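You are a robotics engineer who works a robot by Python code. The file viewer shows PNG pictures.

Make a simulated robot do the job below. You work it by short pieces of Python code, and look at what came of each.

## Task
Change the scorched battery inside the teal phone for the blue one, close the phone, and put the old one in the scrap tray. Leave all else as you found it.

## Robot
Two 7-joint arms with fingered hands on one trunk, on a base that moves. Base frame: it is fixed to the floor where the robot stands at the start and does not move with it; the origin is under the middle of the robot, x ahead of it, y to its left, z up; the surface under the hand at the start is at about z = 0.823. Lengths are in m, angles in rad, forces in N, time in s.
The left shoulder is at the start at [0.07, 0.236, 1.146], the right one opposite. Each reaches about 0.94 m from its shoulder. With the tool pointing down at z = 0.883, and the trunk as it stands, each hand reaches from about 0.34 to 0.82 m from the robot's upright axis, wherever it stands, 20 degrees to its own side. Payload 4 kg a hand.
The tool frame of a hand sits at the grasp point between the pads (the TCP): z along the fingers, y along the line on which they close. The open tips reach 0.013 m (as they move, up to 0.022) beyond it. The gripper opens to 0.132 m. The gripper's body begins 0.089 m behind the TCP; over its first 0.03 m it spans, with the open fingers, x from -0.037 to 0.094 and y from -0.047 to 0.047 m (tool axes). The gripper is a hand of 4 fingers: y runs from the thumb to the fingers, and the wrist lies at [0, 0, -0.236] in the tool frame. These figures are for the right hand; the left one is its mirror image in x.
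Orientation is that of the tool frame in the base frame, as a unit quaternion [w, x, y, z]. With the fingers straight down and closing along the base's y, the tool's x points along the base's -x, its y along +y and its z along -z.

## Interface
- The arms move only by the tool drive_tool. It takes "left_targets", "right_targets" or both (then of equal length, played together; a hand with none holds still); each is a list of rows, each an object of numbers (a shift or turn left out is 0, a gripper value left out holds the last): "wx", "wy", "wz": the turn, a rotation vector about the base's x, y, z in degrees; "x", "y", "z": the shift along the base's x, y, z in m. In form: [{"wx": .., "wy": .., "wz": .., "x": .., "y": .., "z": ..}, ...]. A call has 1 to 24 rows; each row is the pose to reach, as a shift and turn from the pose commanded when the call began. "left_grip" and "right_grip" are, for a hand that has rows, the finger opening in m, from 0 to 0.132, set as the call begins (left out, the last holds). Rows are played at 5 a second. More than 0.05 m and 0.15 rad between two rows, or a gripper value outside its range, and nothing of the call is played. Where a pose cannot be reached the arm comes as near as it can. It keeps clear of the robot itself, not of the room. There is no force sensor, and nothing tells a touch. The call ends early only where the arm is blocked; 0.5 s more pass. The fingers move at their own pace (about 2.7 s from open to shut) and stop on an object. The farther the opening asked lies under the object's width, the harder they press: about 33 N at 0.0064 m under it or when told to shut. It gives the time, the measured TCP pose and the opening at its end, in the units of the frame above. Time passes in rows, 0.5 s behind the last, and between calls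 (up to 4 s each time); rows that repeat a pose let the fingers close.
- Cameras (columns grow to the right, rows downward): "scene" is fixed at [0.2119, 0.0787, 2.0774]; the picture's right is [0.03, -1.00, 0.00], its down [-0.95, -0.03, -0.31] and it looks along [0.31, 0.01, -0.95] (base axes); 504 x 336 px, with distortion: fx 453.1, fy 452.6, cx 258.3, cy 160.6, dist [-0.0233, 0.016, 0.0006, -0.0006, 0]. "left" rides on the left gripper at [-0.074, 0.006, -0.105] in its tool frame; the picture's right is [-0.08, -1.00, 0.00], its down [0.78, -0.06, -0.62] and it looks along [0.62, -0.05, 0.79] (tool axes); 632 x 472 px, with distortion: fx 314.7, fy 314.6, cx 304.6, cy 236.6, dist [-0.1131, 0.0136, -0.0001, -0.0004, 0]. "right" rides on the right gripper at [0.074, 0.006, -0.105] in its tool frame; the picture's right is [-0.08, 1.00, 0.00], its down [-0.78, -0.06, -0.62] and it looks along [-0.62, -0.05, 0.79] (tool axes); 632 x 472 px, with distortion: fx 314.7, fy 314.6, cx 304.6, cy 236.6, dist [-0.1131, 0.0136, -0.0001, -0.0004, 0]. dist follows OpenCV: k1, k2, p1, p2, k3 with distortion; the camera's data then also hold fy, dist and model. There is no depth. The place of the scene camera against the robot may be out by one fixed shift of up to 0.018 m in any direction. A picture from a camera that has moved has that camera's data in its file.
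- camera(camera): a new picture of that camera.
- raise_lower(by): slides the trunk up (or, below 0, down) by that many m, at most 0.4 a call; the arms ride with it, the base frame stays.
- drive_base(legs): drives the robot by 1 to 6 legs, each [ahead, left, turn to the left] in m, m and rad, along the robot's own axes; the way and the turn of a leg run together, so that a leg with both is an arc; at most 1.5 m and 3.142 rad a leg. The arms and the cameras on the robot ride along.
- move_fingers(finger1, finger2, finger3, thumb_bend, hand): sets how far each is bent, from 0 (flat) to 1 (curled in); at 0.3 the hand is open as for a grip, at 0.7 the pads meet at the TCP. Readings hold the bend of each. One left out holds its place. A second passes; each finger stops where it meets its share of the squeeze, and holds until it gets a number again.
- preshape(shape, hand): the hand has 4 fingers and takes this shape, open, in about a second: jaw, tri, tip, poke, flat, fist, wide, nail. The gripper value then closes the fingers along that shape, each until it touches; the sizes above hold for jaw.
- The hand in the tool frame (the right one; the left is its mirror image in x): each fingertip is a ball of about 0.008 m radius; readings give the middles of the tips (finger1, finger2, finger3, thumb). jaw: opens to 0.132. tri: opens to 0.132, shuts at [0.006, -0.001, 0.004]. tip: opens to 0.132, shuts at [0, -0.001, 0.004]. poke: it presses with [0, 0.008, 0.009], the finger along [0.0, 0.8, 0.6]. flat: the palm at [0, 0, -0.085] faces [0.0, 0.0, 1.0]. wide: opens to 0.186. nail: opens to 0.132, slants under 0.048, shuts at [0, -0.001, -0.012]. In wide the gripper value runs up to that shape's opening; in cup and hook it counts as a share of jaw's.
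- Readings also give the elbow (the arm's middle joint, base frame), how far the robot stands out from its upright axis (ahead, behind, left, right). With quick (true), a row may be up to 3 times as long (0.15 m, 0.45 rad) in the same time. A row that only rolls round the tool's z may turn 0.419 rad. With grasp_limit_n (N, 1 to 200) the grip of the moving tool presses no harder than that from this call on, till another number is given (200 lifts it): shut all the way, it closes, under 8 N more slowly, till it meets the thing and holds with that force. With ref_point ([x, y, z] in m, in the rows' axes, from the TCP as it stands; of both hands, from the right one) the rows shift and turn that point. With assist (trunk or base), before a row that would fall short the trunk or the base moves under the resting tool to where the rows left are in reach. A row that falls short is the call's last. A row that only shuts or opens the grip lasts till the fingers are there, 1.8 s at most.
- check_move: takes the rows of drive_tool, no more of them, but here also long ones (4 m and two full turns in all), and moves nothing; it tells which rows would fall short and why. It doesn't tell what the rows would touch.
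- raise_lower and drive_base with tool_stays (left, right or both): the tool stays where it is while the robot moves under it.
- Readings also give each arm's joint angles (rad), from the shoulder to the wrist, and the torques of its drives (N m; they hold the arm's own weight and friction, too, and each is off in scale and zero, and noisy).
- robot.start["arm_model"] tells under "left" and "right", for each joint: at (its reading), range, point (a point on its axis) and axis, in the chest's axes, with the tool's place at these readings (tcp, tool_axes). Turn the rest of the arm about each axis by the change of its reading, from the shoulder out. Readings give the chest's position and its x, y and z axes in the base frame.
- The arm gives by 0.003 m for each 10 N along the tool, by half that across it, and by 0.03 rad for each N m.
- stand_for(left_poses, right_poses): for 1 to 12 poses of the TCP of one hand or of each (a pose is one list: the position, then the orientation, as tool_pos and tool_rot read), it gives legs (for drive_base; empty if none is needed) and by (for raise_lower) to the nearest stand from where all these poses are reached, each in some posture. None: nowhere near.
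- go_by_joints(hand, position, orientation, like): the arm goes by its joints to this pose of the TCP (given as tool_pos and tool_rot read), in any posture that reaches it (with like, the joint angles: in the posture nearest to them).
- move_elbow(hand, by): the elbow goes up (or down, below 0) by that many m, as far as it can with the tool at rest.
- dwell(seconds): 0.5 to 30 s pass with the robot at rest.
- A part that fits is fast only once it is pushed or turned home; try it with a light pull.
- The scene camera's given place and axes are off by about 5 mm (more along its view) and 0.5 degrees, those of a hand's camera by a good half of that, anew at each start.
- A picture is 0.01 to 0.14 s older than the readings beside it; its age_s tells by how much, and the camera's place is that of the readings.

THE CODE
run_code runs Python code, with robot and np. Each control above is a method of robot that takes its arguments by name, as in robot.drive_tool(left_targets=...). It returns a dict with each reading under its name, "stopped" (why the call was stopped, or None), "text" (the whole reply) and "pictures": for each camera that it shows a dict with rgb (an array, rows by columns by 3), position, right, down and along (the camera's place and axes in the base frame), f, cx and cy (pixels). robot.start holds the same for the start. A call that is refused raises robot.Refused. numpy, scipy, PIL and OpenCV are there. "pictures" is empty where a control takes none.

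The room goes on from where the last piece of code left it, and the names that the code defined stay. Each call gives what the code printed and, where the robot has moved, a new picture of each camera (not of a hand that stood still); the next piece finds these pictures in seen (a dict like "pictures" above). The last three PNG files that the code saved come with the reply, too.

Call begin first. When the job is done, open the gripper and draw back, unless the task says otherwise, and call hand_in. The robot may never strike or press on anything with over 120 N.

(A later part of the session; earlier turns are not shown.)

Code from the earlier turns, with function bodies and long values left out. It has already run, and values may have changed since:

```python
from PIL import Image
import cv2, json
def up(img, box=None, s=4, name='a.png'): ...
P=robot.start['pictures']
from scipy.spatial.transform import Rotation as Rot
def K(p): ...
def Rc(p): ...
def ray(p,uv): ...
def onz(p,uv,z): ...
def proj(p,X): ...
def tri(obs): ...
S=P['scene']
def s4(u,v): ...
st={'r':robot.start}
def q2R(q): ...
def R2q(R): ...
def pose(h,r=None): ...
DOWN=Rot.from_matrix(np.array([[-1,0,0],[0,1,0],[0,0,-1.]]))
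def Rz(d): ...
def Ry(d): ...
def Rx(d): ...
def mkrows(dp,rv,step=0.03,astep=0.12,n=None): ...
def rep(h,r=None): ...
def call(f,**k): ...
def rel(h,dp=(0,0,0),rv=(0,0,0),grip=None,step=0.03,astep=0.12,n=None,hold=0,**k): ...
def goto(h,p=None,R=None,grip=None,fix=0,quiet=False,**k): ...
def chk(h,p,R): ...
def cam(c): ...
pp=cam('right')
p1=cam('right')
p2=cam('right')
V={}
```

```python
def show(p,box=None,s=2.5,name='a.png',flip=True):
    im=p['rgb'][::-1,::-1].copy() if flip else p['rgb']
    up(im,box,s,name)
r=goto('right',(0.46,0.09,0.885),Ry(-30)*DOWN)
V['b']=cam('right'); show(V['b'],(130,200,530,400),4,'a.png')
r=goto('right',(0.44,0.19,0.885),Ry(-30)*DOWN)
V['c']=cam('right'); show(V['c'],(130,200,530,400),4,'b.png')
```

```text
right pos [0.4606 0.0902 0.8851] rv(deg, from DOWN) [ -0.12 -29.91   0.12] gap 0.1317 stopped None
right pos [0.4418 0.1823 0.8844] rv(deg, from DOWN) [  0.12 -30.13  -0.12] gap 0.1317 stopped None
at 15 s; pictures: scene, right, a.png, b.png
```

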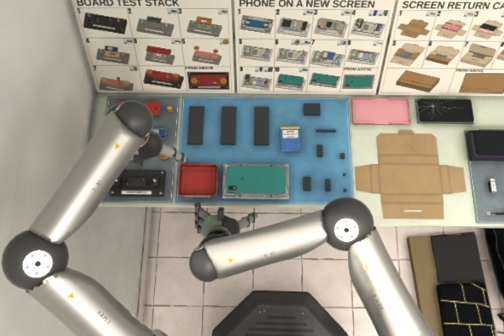

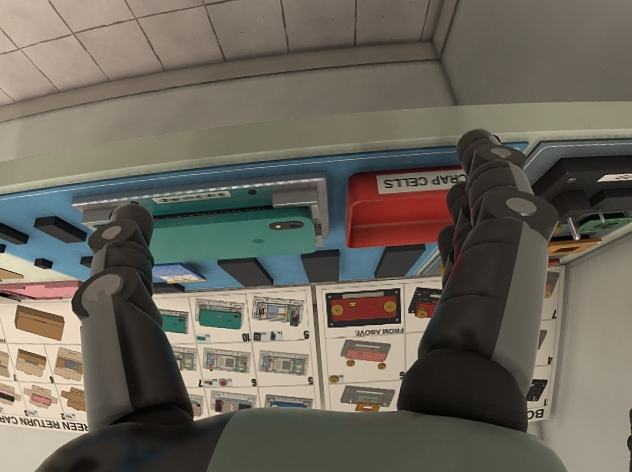

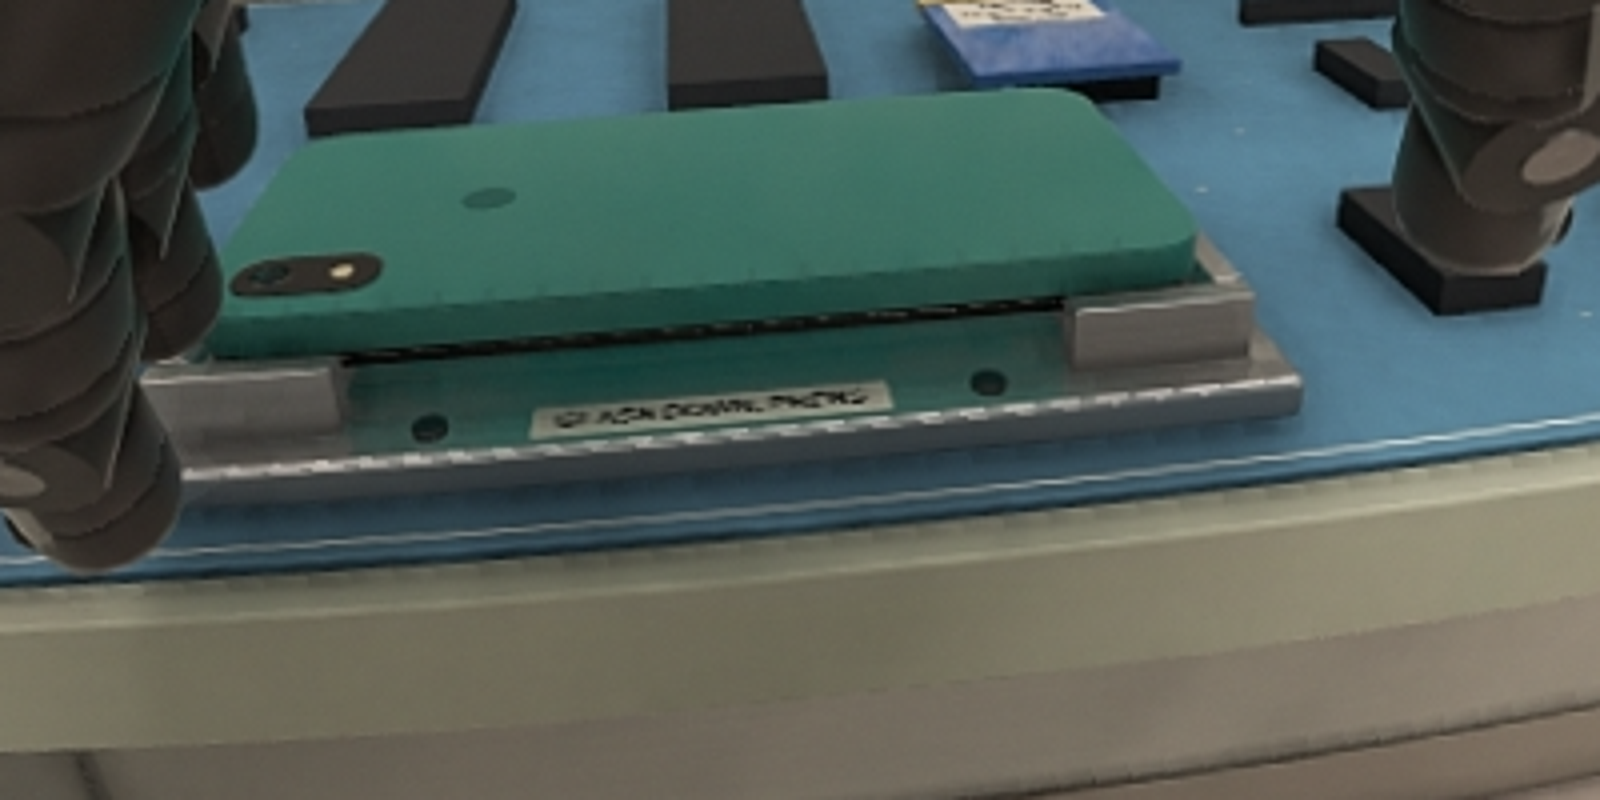

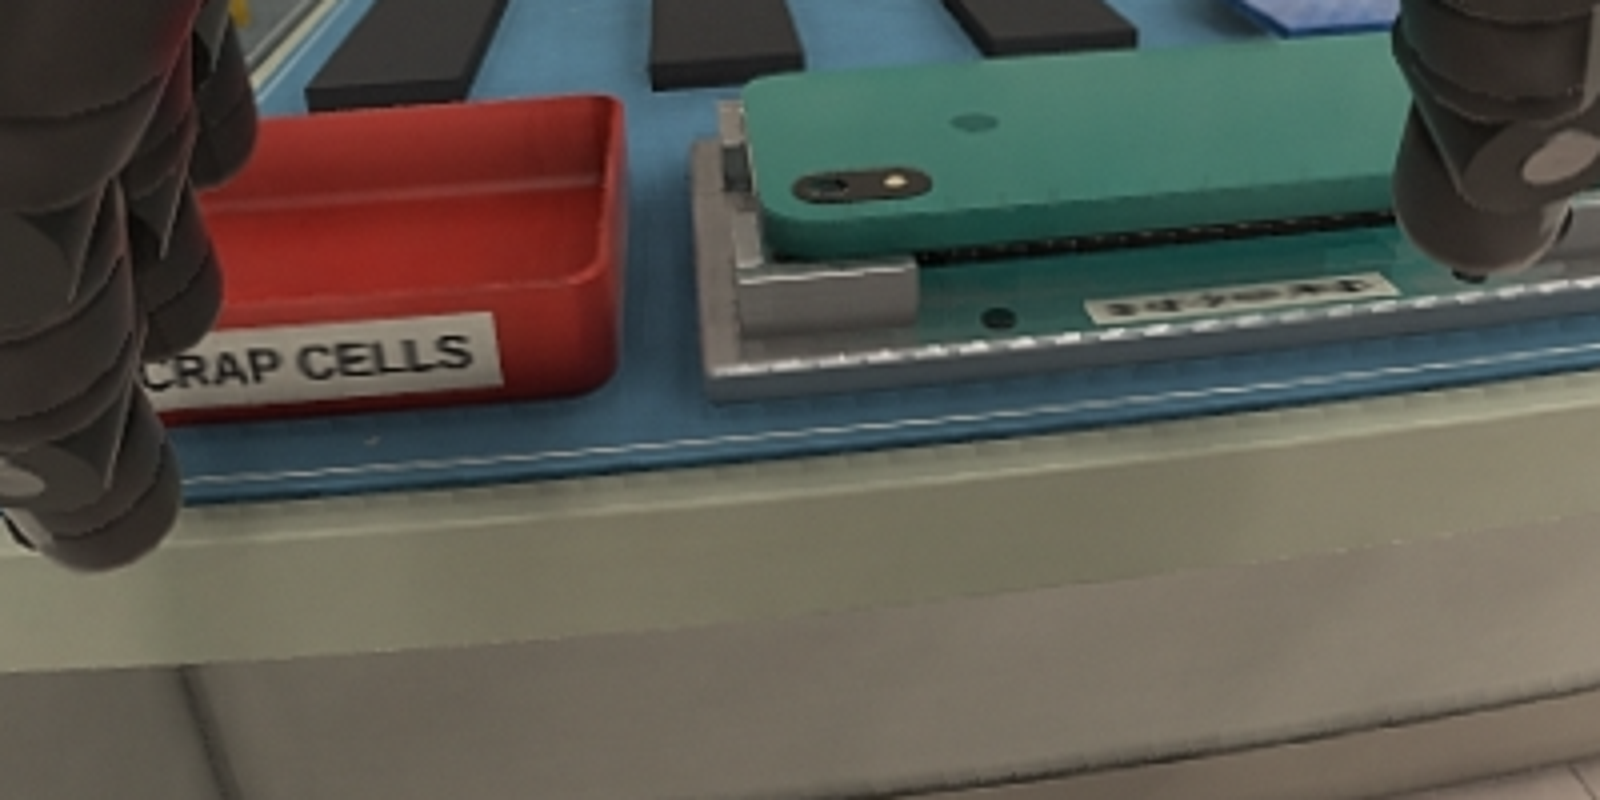

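```python
print('left wall',onz(S,(88,195),0.823),onz(S,(95,100),0.823))
def view(name,p,R,h='right'):
    r=goto(h,p,R,step=0.025,astep=0.1)
    call('dwell',seconds=0.6)
    V[name]=cam(h); V[name]['tp'],V[name]['tR']=pose(h); return V[name]
view('d',(0.52,0.08,0.93),DOWN)
view('e',(0.53,0.07,0.91),Rz(45)*DOWN)
view('f',(0.555,0.08,0.90),Rz(90)*DOWN)
view('g',(0.555,0.02,0.90),Rz(90)*DOWN)
for i,k in enumerate('efg'): show(V[k],None,2,'abc'[i]+'.png')
print(st['r']['text'])
```

```text
left wall [0.4978 0.5731 0.823 ] [0.7947 0.5962 0.823 ]
right pos [0.5223 0.0806 0.9304] rv(deg, from DOWN) [0.11 0.23 0.23] gap 0.1317 stopped None
right pos [0.5291 0.0691 0.9103] rv(deg, from DOWN) [ 0.12  0.   45.28] gap 0.1317 stopped None
right pos [0.5537 0.0803 0.8994] rv(deg, from DOWN) [ 0.    0.   89.84] gap 0.1317 stopped None
right pos [0.5562 0.0185 0.8994] rv(deg, from DOWN) [-0.13 -0.13 90.16] gap 0.1317 stopped None
time: 23.9
left_tool_pos: [0.5551, 0.3584, 1.0119]
left_tool_rot: [-0.001, 0.0, 1.0, -0.001]
left_finger_gap: 0.132
left_shape: jaw
left_bend: [0.3, 0.3, 0.3, 0.3]
left_fingertips: [[-0.0232, 0.0735, 0.0054], [0.0004, 0.0742, 0.0045], [0.0237, 0.0739, 0.005], [0.0005, -0.0769, 0.0041]]
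left_joint angles: [2.384, 0.735, -2.309, 1.545, -1.463, 0.572, -2.52]
left_joint torques: [14.33, -4.91, 8.66, -2.65, 0.02, -0.11, -0.41]
left_elbow: [0.2762, 0.4504, 1.3256]
right_tool_pos: [0.556, 0.0188, 0.8994]
right_tool_rot: [-0.001, 0.708, -0.706, 0.001]
right_finger_gap: 0.1317
right_shape: jaw
right_bend: [0.3, 0.3, 0.3, 0.3]
right_fingertips: [[0.0224, 0.0741, 0.0057], [-0.0001, 0.0735, 0.0055], [-0.0232, 0.0744, 0.0054], [0.0004, -0.0746, 0.0032]]
right_joint angles: [2.15, -0.033, -2.232, 1.478, -0.939, 0.632, -0.054]
right_joint torques: [21.3, 2.64, 6.75, -6.17, 0.22, -0.14, -0.04]
right_elbow: [0.3707, -0.1976, 1.3107]
trunk travel left (down, up): [-0.621, 0.319]
robot x, y, heading: [-0.0008, 0.0017, -0.002]
stands out: [0.654, 0.288, 0.537, 0.302]
chest position: [0.0039, 0.002, 1.1411]
chest axes: [[1.0, 0.0, -0.0039], [0.0, 1.0, -0.0014], [0.0039, 0.0014, 1.0]]
at 24 s; pictures: scene, right, a.png, b.png, c.png
```

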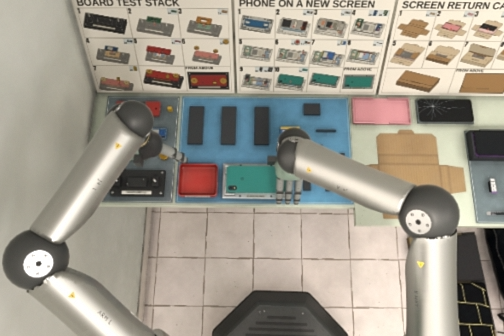

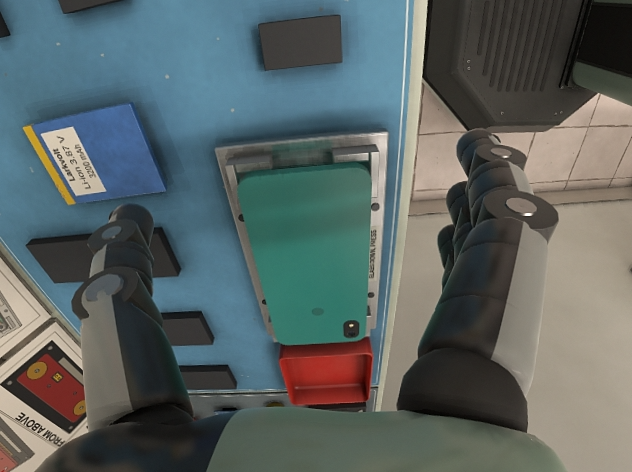

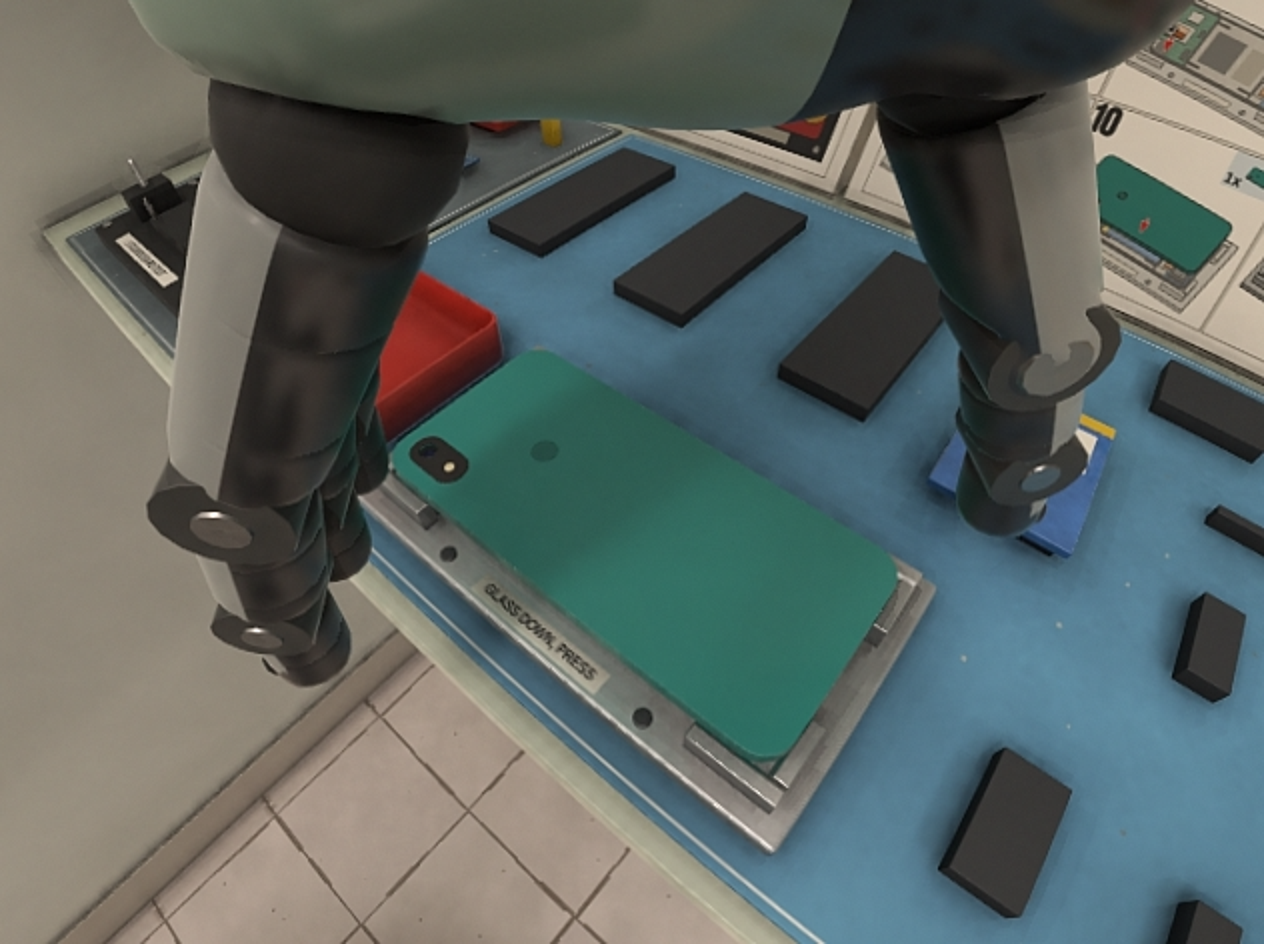

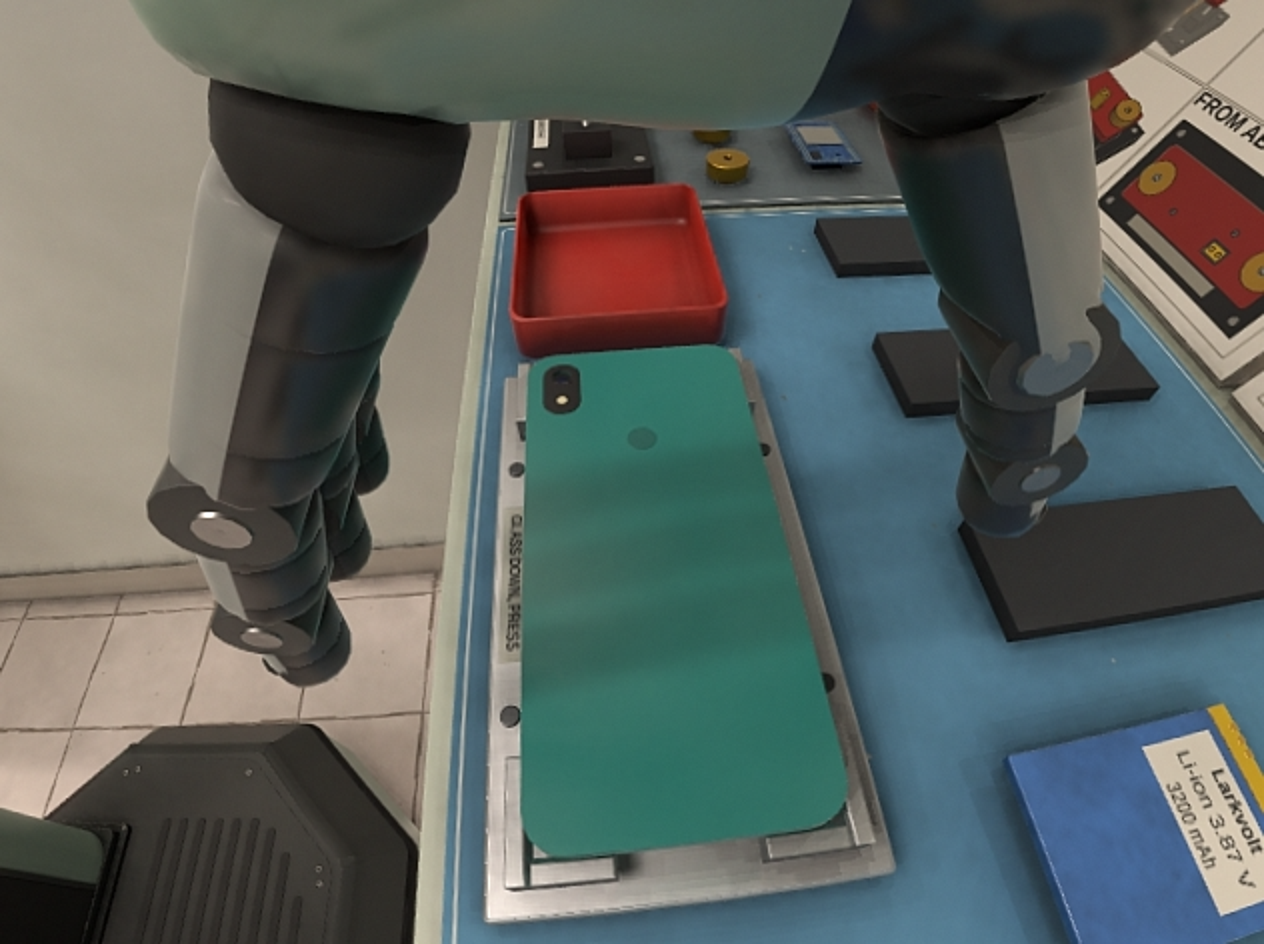

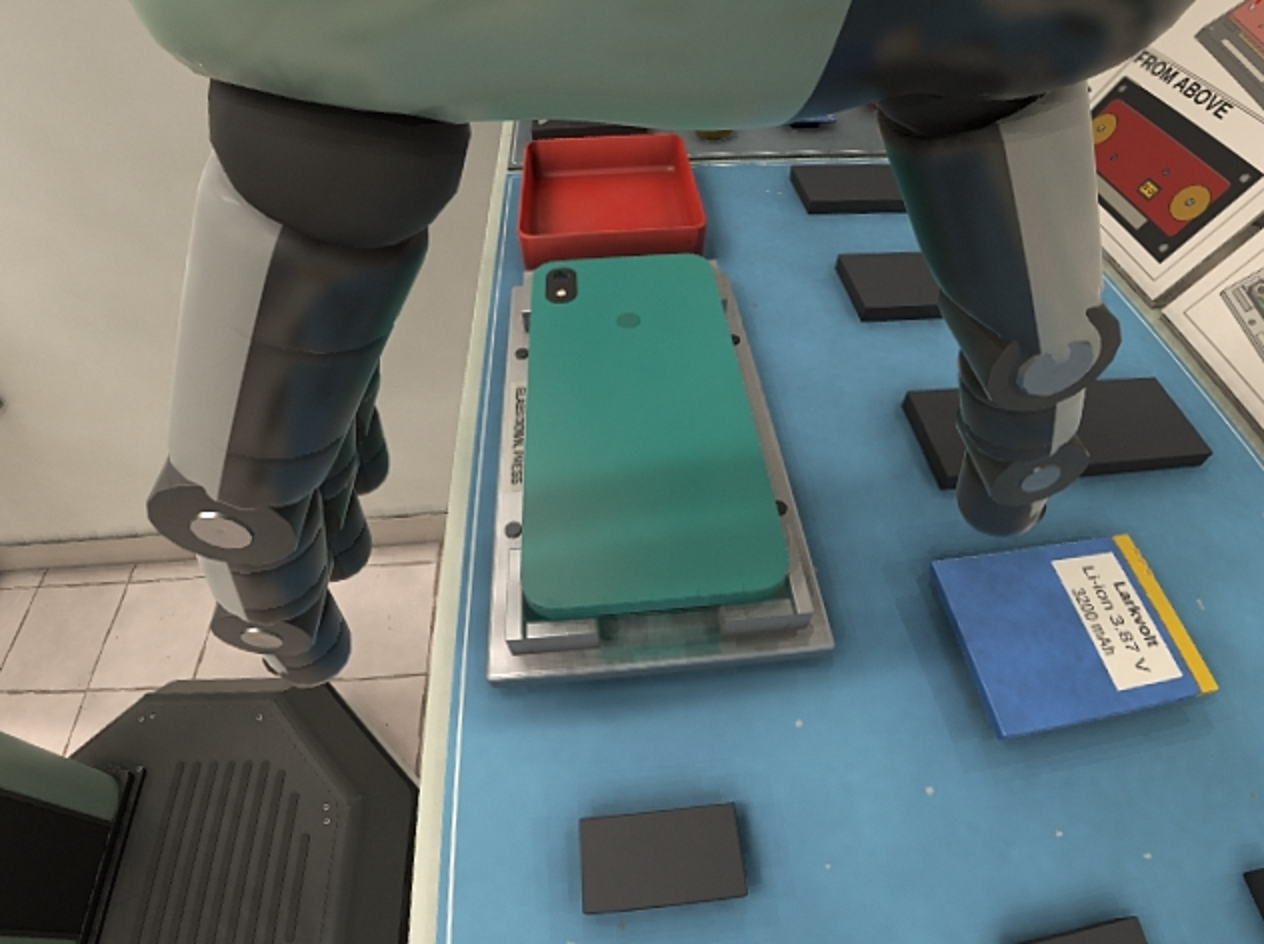

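```python
view('h',(0.57,0.05,0.92),Rz(135)*DOWN)
view('i',(0.58,0.07,0.92),Rz(180)*DOWN)
view('j',(0.62,0.06,0.92),Rz(180)*DOWN)
view('k',(0.555,0.02,0.92),Rz(90)*Ry(25)*DOWN)
for i,k in enumerate('hik'): show(V[k],None,2,'abc'[i]+'.png')
```

```text
right pos [0.5705 0.0512 0.92  ] rv(deg, from DOWN) [ -0.     0.44 134.72] gap 0.1317 stopped None
right pos [0.5794 0.0699 0.9211] rv(deg, from DOWN) [  -0.54    0.54 -179.54] gap 0.1317 stopped None
right pos [0.6197 0.0595 0.9192] rv(deg, from DOWN) [ -0.18   0.36 179.88] gap 0.1317 stopped None
right pos [0.5735 0.0309 0.9209] rv(deg, from DOWN) [-15.93  16.21 112.36] gap 0.1317 stopped None
at 34 s; pictures: scene, right, a.png, b.png, c.png
```

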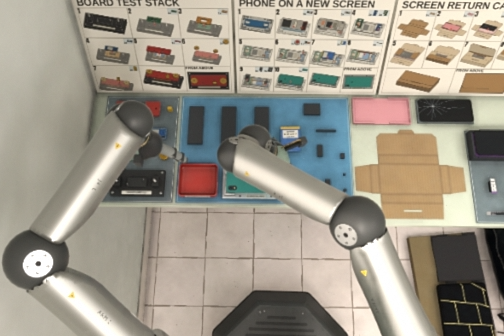

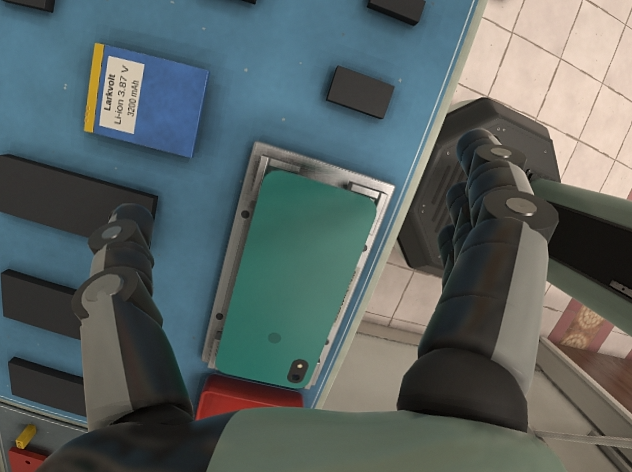

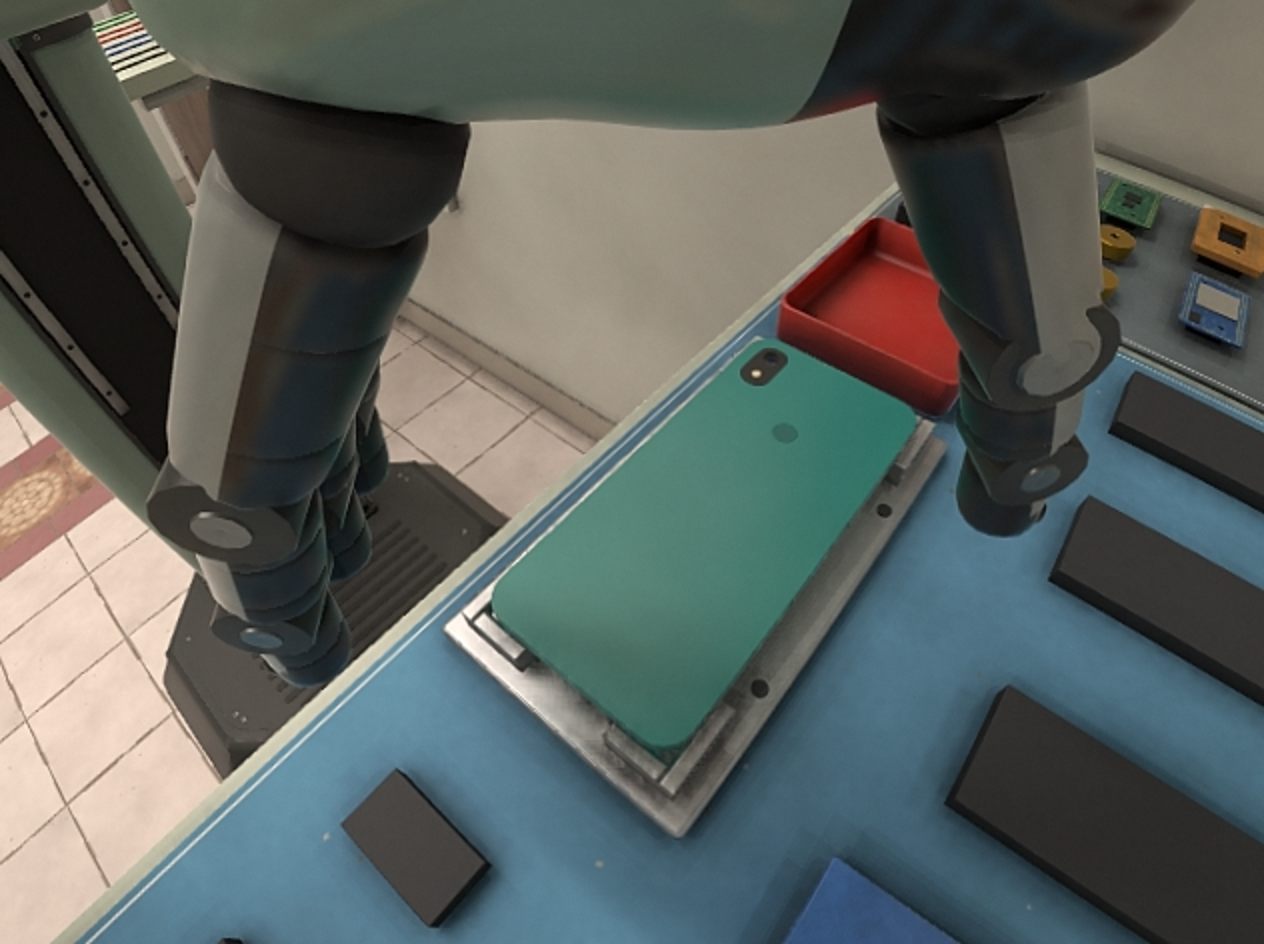

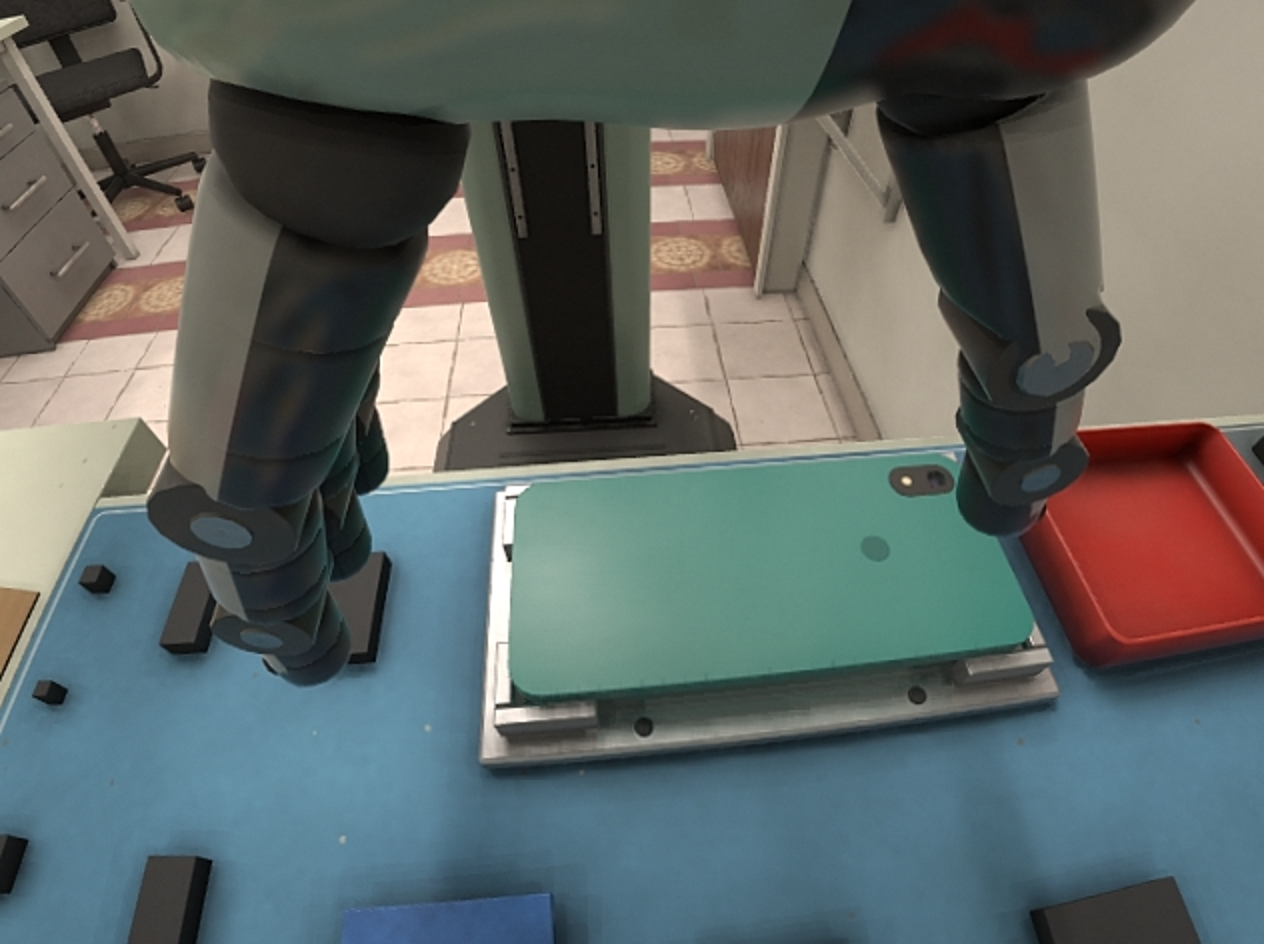

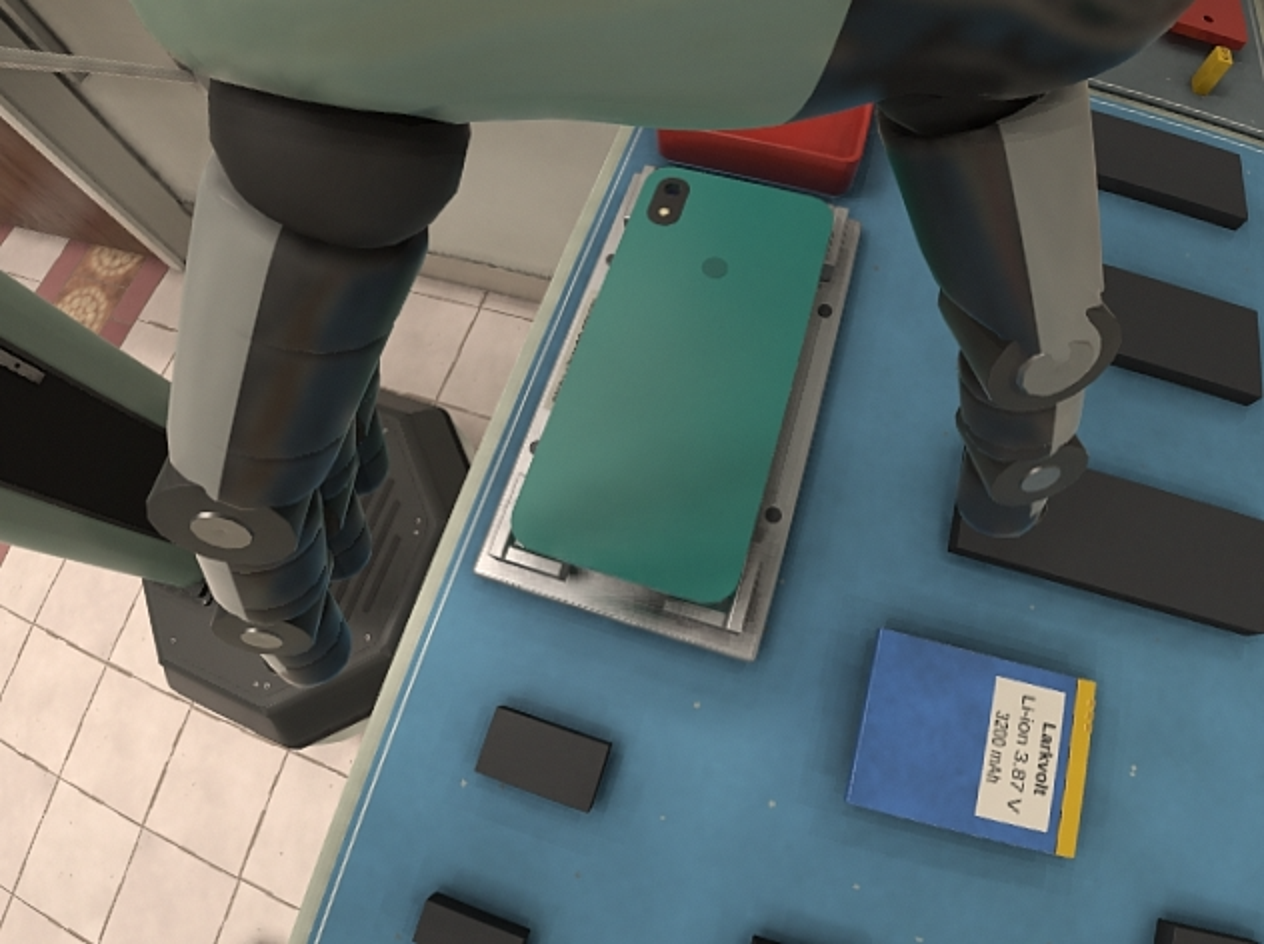

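```python
from scipy.optimize import least_squares
def D(U,Vv,s=2,box=(0,0)): return (631-(box[0]+(U+.5)/s-.5),471-(box[1]+(Vv+.5)/s-.5))
obs0={'e':dict(F=(449,467),C=(543,451),H1=(448,554),H2=(642,717),S1=(963,658),S2=(1059,625),S3=(1127,584),S4=(1167,555)),
'f':dict(F=(562,399),C=(642,438),H1=(516,469),H2=(510,715)),
'g':dict(F=(561,292),C=(628,320),H1=(521,353),H2=(513,528),S1=(798,722),S2=(929,790),S3=(1059,833),S4=(1147,855)),
'h':dict(F=(756,373),C=(785,432),H3=(883,510),H4=(760,688),S1=(598,863)),
'i':dict(F=(906,481),C=(875,548),H3=(917,694),H4=(643,726),S1=(427,728),S2=(342,839)),
'k':dict(F=(664,212),C=(714,267),H3=(824,311),H4=(772,514),S1=(696,704),S2=(772,803),S3=(856,887))}
def blob(p,uv,sign,rad):
    g=p['rgb'].astype(float); g=g[...,0] if sign>0 else g[...,1]
    u,v=uv
    for it in range(3):
        u0,v0=int(round(u)),int(round(v))
        if min(u0,v0)<rad or u0+rad>=g.shape[1] or v0+rad>=g.shape[0]: return None
        w=g[v0-rad:v0+rad+1,u0-rad:u0+rad+1]*sign
        yy,xx=np.mgrid[-rad:rad+1,-rad:rad+1]; rr=np.hypot(xx,yy)
        bg=np.median(w[(rr>rad-1.2)&(rr<=rad)]); pk=np.sort(w[rr<=rad-1.5])[-2]
        m=np.clip((w-bg)/(pk-bg+1e-6)-0.35,0,0.4)*(rr<=rad)
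        if m.sum()==0: return None
        u=u0+(m*xx).sum()/m.sum(); v=v0+(m*yy).sum()/m.sum()
    return (u,v)
par=dict(F=(1,4),C=(-1,11),H=(-1,6),S=(1,4))
OB={}
for k,o in obs0.items():
    for n,uv in o.items():
        a=D(*uv); b=blob(V[k],a,*par[n[0]])
        if b is None or np.hypot(b[0]-a[0],b[1]-a[1])>1.0: print('keep manual',k,n,a,b); b=a
        OB[k,n]=b
def corr(p,x):
    q=dict(p); R=Rc(p)
    q['position']=p['position']+R.T@x[:3]
    R2=Rot.from_rotvec(x[3:6]).as_matrix()@R
    q['right'],q['down'],q['along']=R2
    return q
def BA(OB,x0=np.zeros(6),VV=V):
    names=sorted({n for k,n in OB}); views=sorted({k for k,n in OB})
    X0=np.array([tri([(VV[k],OB[k,n]) for k in views if (k,n) in OB])[0] for n in names])
    def res(z):
        x=z[:6]; X=z[6:6+3*len(names)].reshape(-1,3); E=z[6+3*len(names):].reshape(-1,6)
        out=[]
        for i,k in enumerate(views):
            q=corr(corr(VV[k],x),E[i])
            ns=[j for j,n in enumerate(names) if (k,n) in OB]
            out.append(((proj(q,X[ns]).reshape(-1,2)-np.array([OB[k,names[j]] for j in ns]))/0.3).ravel())
        out.append((E[:,:3]/0.0003).ravel()); out.append((E[:,3:]/0.001).ravel())
        out.append(x[:3]/0.004); out.append(x[3:]/0.008)
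        return np.concatenate(out)
    s=least_squares(res,np.r_[x0,X0.ravel(),np.zeros(6*len(views))],loss='soft_l1',x_scale=1e-3)
    z=s.x; cov=np.linalg.inv(s.jac.T@s.jac); sd=np.sqrt(np.diag(cov))
    X=z[6:6+3*len(names)].reshape(-1,3)
    print('x',z[:6],'sd',sd[:6],'rms px',np.sqrt(np.mean(s.fun[:2*len(OB)]**2))*0.3)
    for j,n in enumerate(names): print(n,X[j],sd[6+3*j:9+3*j])
    E=z[6+3*len(names):].reshape(-1,6)
    print('view errs',{k:np.round(E[i]*1000,1).tolist() for i,k in enumerate(views)})
    return z[:6],dict(zip(names,X)),dict(zip(views,E))
XC,PT,EV=BA(OB)
```

```text
keep manual f H2 (376.25, 113.75) (np.float64(375.0993116643064), np.float64(114.25663717141123))
keep manual g H2 (374.75, 207.25) (np.float64(374.2095477563382), np.float64(206.19978394362641))
x [ 0.0034  0.0009 -0.0087  0.0062 -0.0026  0.0042] sd [0.0009 0.0013 0.0015 0.0034 0.0041 0.0051] rms px 0.09196541447486399
C [0.5517 0.146  0.8486] [0.0005 0.0008 0.002 ]
F [0.5239 0.1661 0.8493] [0.0007 0.001  0.002 ]
H1 [0.5054 0.1507 0.8298] [0.0007 0.001  0.0022]
H2 [0.5081 0.0604 0.8304] [0.0006 0.0005 0.0021]
H3 [0.5974 0.1532 0.83  ] [0.0007 0.001  0.0022]
H4 [0.5999 0.063  0.8298] [0.0006 0.0004 0.0022]
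S1 [ 0.5946 -0.0086  0.8211] [0.0007 0.0009 0.0022]
S2 [ 0.6287 -0.0313  0.8212] [0.001  0.0012 0.0022]
S3 [ 0.6627 -0.0477  0.8217] [0.0014 0.0014 0.0022]
S4 [ 0.6868 -0.0577  0.8223] [0.0019 0.0016 0.0024]
view errs {'e': [0.1, -0.1, 0.3, -0.1, -0.5, 0.1], 'f': [0.1, 0.1, -0.1, 0.2, -0.3, 0.2], 'g': [-0.7, 0.2, -0.8, 0.2, 1.0, 0.2], 'h': [0.0, -0.0, -0.5, -0.1, 0.1, -0.0], 'i': [-0.2, -0.1, 0.2, 0.0, 0.6, -0.2], 'k': [0.4, -0.0, 0.4, -0.1, -0.7, -0.3]}
at 34 s; pictures: none, as the robot has not moved
```

```python
V['s']=P['right']; V['pp']=pp
tiles=[]
for k in ['a','b','c','d','j','s','pp']:
    q=corr(V[k],XC)
    for n,X in PT.items():
        a=proj(q,X)
        if (X-q['position'])@q['along']<0 or not(12<a[0]<620 and 12<a[1]<460): continue
        b=blob(V[k],a,*par[n[0]])
        if b is None: continue
        u0,v0=int(round(a[0])),int(round(a[1]))
        t=cv2.resize(V[k]['rgb'][v0-12:v0+13,u0-12:u0+13],None,fx=6,fy=6,interpolation=cv2.INTER_CUBIC).copy()
        cv2.drawMarker(t,(int((a[0]-u0+12.5)*6),int((a[1]-v0+12.5)*6)),(255,0,0),cv2.MARKER_CROSS,8)
        cv2.drawMarker(t,(int((b[0]-u0+12.5)*6),int((b[1]-v0+12.5)*6)),(255,255,0),cv2.MARKER_TILTED_CROSS,8)
        cv2.putText(t,k+' '+n,(2,14),0,0.5,(255,255,255),1)
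        tiles.append((k,n,b,t))
def sheet(ts,w=10,name='a.png'):
    ts=list(ts)
    while len(ts)%w: ts.append(np.zeros_like(ts[0]))
    Image.fromarray(np.vstack([np.hstack(ts[i:i+w]) for i in range(0,len(ts),w)])).save(name)
sheet([t[3] for t in tiles])
```

```text
at 34 s; pictures: a.png
```

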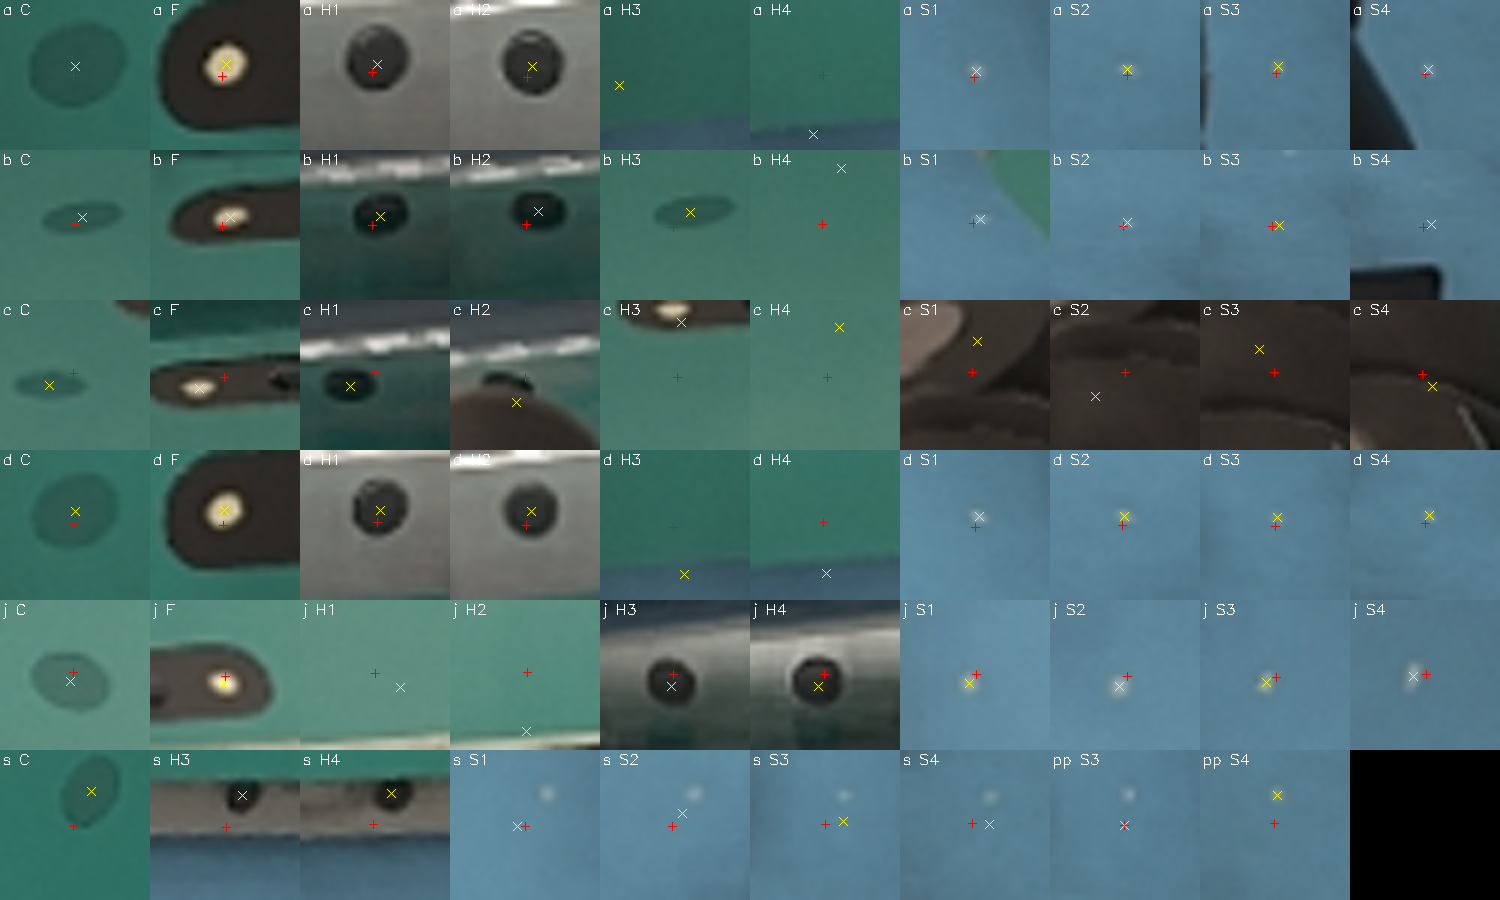

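```python
good={'a':'C F H1 H2 S1 S2 S3 S4','b':'C F H1 H2 S1 S2','d':'C F H1 H2 S1 S2 S3 S4','j':'C F H3 H4 S1 S2 S3 S4','s':'C H3 H4'}
for k,n,b,t in tiles:
    if n in good.get(k,'').split(): OB[k,n]=b
    if k=='s' and n[0]=='S':
        a=proj(corr(V[k],XC),PT[n]); OB[k,n]=blob(V[k],a+[3.3,-5],1,4)
    if k=='pp':
        a=proj(corr(V[k],XC),PT[n]); OB[k,n]=blob(V[k],a+[0.6,-4.8],1,4)
OB.pop(('f','H2')); OB.pop(('g','H2'))
XC,PT,EV=BA(OB)
```

```text
x [ 0.0044  0.0019 -0.0052  0.005   0.0031 -0.0024] sd [0.0004 0.0006 0.0007 0.0013 0.0017 0.0015] rms px 0.11299009325848783
C [0.5519 0.1452 0.8497] [0.0003 0.0003 0.0009]
F [0.5248 0.1652 0.8502] [0.0003 0.0003 0.0009]
H1 [0.5067 0.1504 0.8311] [0.0003 0.0003 0.0009]
H2 [0.5088 0.0619 0.8307] [0.0003 0.0002 0.0009]
H3 [0.5968 0.1518 0.8316] [0.0003 0.0004 0.001 ]
H4 [0.5985 0.0634 0.8315] [0.0002 0.0002 0.001 ]
S1 [ 0.5928 -0.0066  0.8226] [0.0002 0.0002 0.0009]
S2 [ 0.626  -0.0293  0.8227] [0.0003 0.0003 0.0009]
S3 [ 0.6596 -0.0457  0.8227] [0.0003 0.0003 0.0009]
S4 [ 0.6836 -0.0557  0.8229] [0.0004 0.0003 0.001 ]
view errs {'a': [-0.1, -0.0, -0.1, -0.0, 0.1, 0.4], 'b': [-0.3, 0.5, 0.1, 1.2, 0.5, 0.2], 'd': [0.1, 0.3, -0.1, 0.4, -0.1, -0.2], 'e': [0.2, -0.5, 0.2, -0.6, -1.4, 0.1], 'f': [0.2, -0.2, -0.0, -0.5, -0.5, 0.2], 'g': [-0.1, 0.5, -0.8, 0.5, 0.5, 0.1], 'h': [-0.1, -0.1, -0.3, -0.2, 0.2, 0.3], 'i': [-0.8, -0.3, 0.4, -0.3, 0.9, 0.3], 'j': [0.1, -0.4, -0.0, -0.9, -0.0, -0.6], 'k': [0.8, 0.3, 0.5, 0.6, -1.0, -0.4], 'pp': [0.1, -0.1, -0.1, -0.3, -0.2, -0.1], 's': [-0.1, 0.2, 0.0, 0.4, 0.3, -0.5]}
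at 34 s; pictures: none, as the robot has not moved
```

```python
def C(k):
    p=V[k] if isinstance(k,str) else k
    q=corr(p,XC)
    if isinstance(k,str) and k in EV: q=corr(q,EV[k])
    return q
PC=np.array([0.5527,0.1069]); PY=1.1
def ph(a,b,z=0.0):   # phone frame: a across (+x), b along (+y)
    c,s=np.cos(np.radians(PY)),np.sin(np.radians(PY))
    a=np.asarray(a,float); b=np.asarray(b,float)
    return np.stack([PC[0]+c*a-s*b,PC[1]+s*a+c*b,z+0*a+0*b],-1)
def toph(X):
    X=np.asarray(X); c,s=np.cos(np.radians(PY)),np.sin(np.radians(PY)); d=X[...,:2]-PC
    return np.stack([c*d[...,0]+s*d[...,1],-s*d[...,0]+c*d[...,1],X[...,2]],-1)
def samp(q,X):
    uv=proj(q,X.reshape(-1,3)).reshape(X.shape[:-1]+(2,)).astype(np.float32)
    return cv2.remap(q['rgb'],uv[...,0],uv[...,1],cv2.INTER_CUBIC)
def ortho(q,z,ar=(-0.06,0.06),br=(-0.1,0.1),ppm=7,grid=10,fr=None):
    fr=fr or ph
    a=np.arange(ar[1],ar[0],-1e-3/ppm); b=np.arange(br[1],br[0],-1e-3/ppm)
    B,A=np.meshgrid(b,a)
    im=samp(q,fr(A,B,z)).copy()
    if grid:
        for m in range(int(np.ceil(ar[0]*1000/grid))*grid,int(ar[1]*1000)+1,grid):
            r=int(round((ar[1]*1000-m)*ppm))
            for mb in range(int(np.ceil(br[0]*1000/grid))*grid,int(br[1]*1000)+1,grid):
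                c=int(round((br[1]*1000-mb)*ppm)); cv2.drawMarker(im,(c,r),(255,255,0),cv2.MARKER_CROSS,5)
            cv2.putText(im,str(m),(0,r+4),0,0.4,(255,255,255),1)
        for mb in range(int(np.ceil(br[0]*1000/grid))*grid,int(br[1]*1000)+1,grid):
            c=int(round((br[1]*1000-mb)*ppm)); cv2.putText(im,str(mb),(c-10,10),0,0.4,(255,255,255),1)
    return im
def sv(im,name='a.png'): Image.fromarray(im).save(name)
sv(np.vstack([ortho(C('d'),0.8497),ortho(C('j'),0.8497)]),'a.png')
sv(ortho(C('f'),0.8497),'b.png')
def side(q,a,br=(-0.1,0.1),zr=(0.82,0.86),ppm=7):
    z=np.arange(zr[1],zr[0],-1e-3/ppm); b=np.arange(br[1],br[0],-1e-3/ppm)
    B,Z=np.meshgrid(b,z); X=ph(a+0*B,B,0); X[...,2]=Z
    im=samp(q,X).copy()
    for m in range(int(np.ceil(zr[0]*200))*5,int(zr[1]*1000)+1,5):
        r=int(round((zr[1]*1000-m)*ppm)); cv2.putText(im,str(m),(0,r+4),0,0.4,(255,255,255),1)
        for c in range(35,im.shape[1],70): cv2.drawMarker(im,(c,r),(255,255,0),cv2.MARKER_CROSS,5)
    return im
sv(np.vstack([side(C('b'),-0.039),side(C('j'),0.039)]),'c.png')
```

```text
at 34 s; pictures: a.png, b.png, c.png
```

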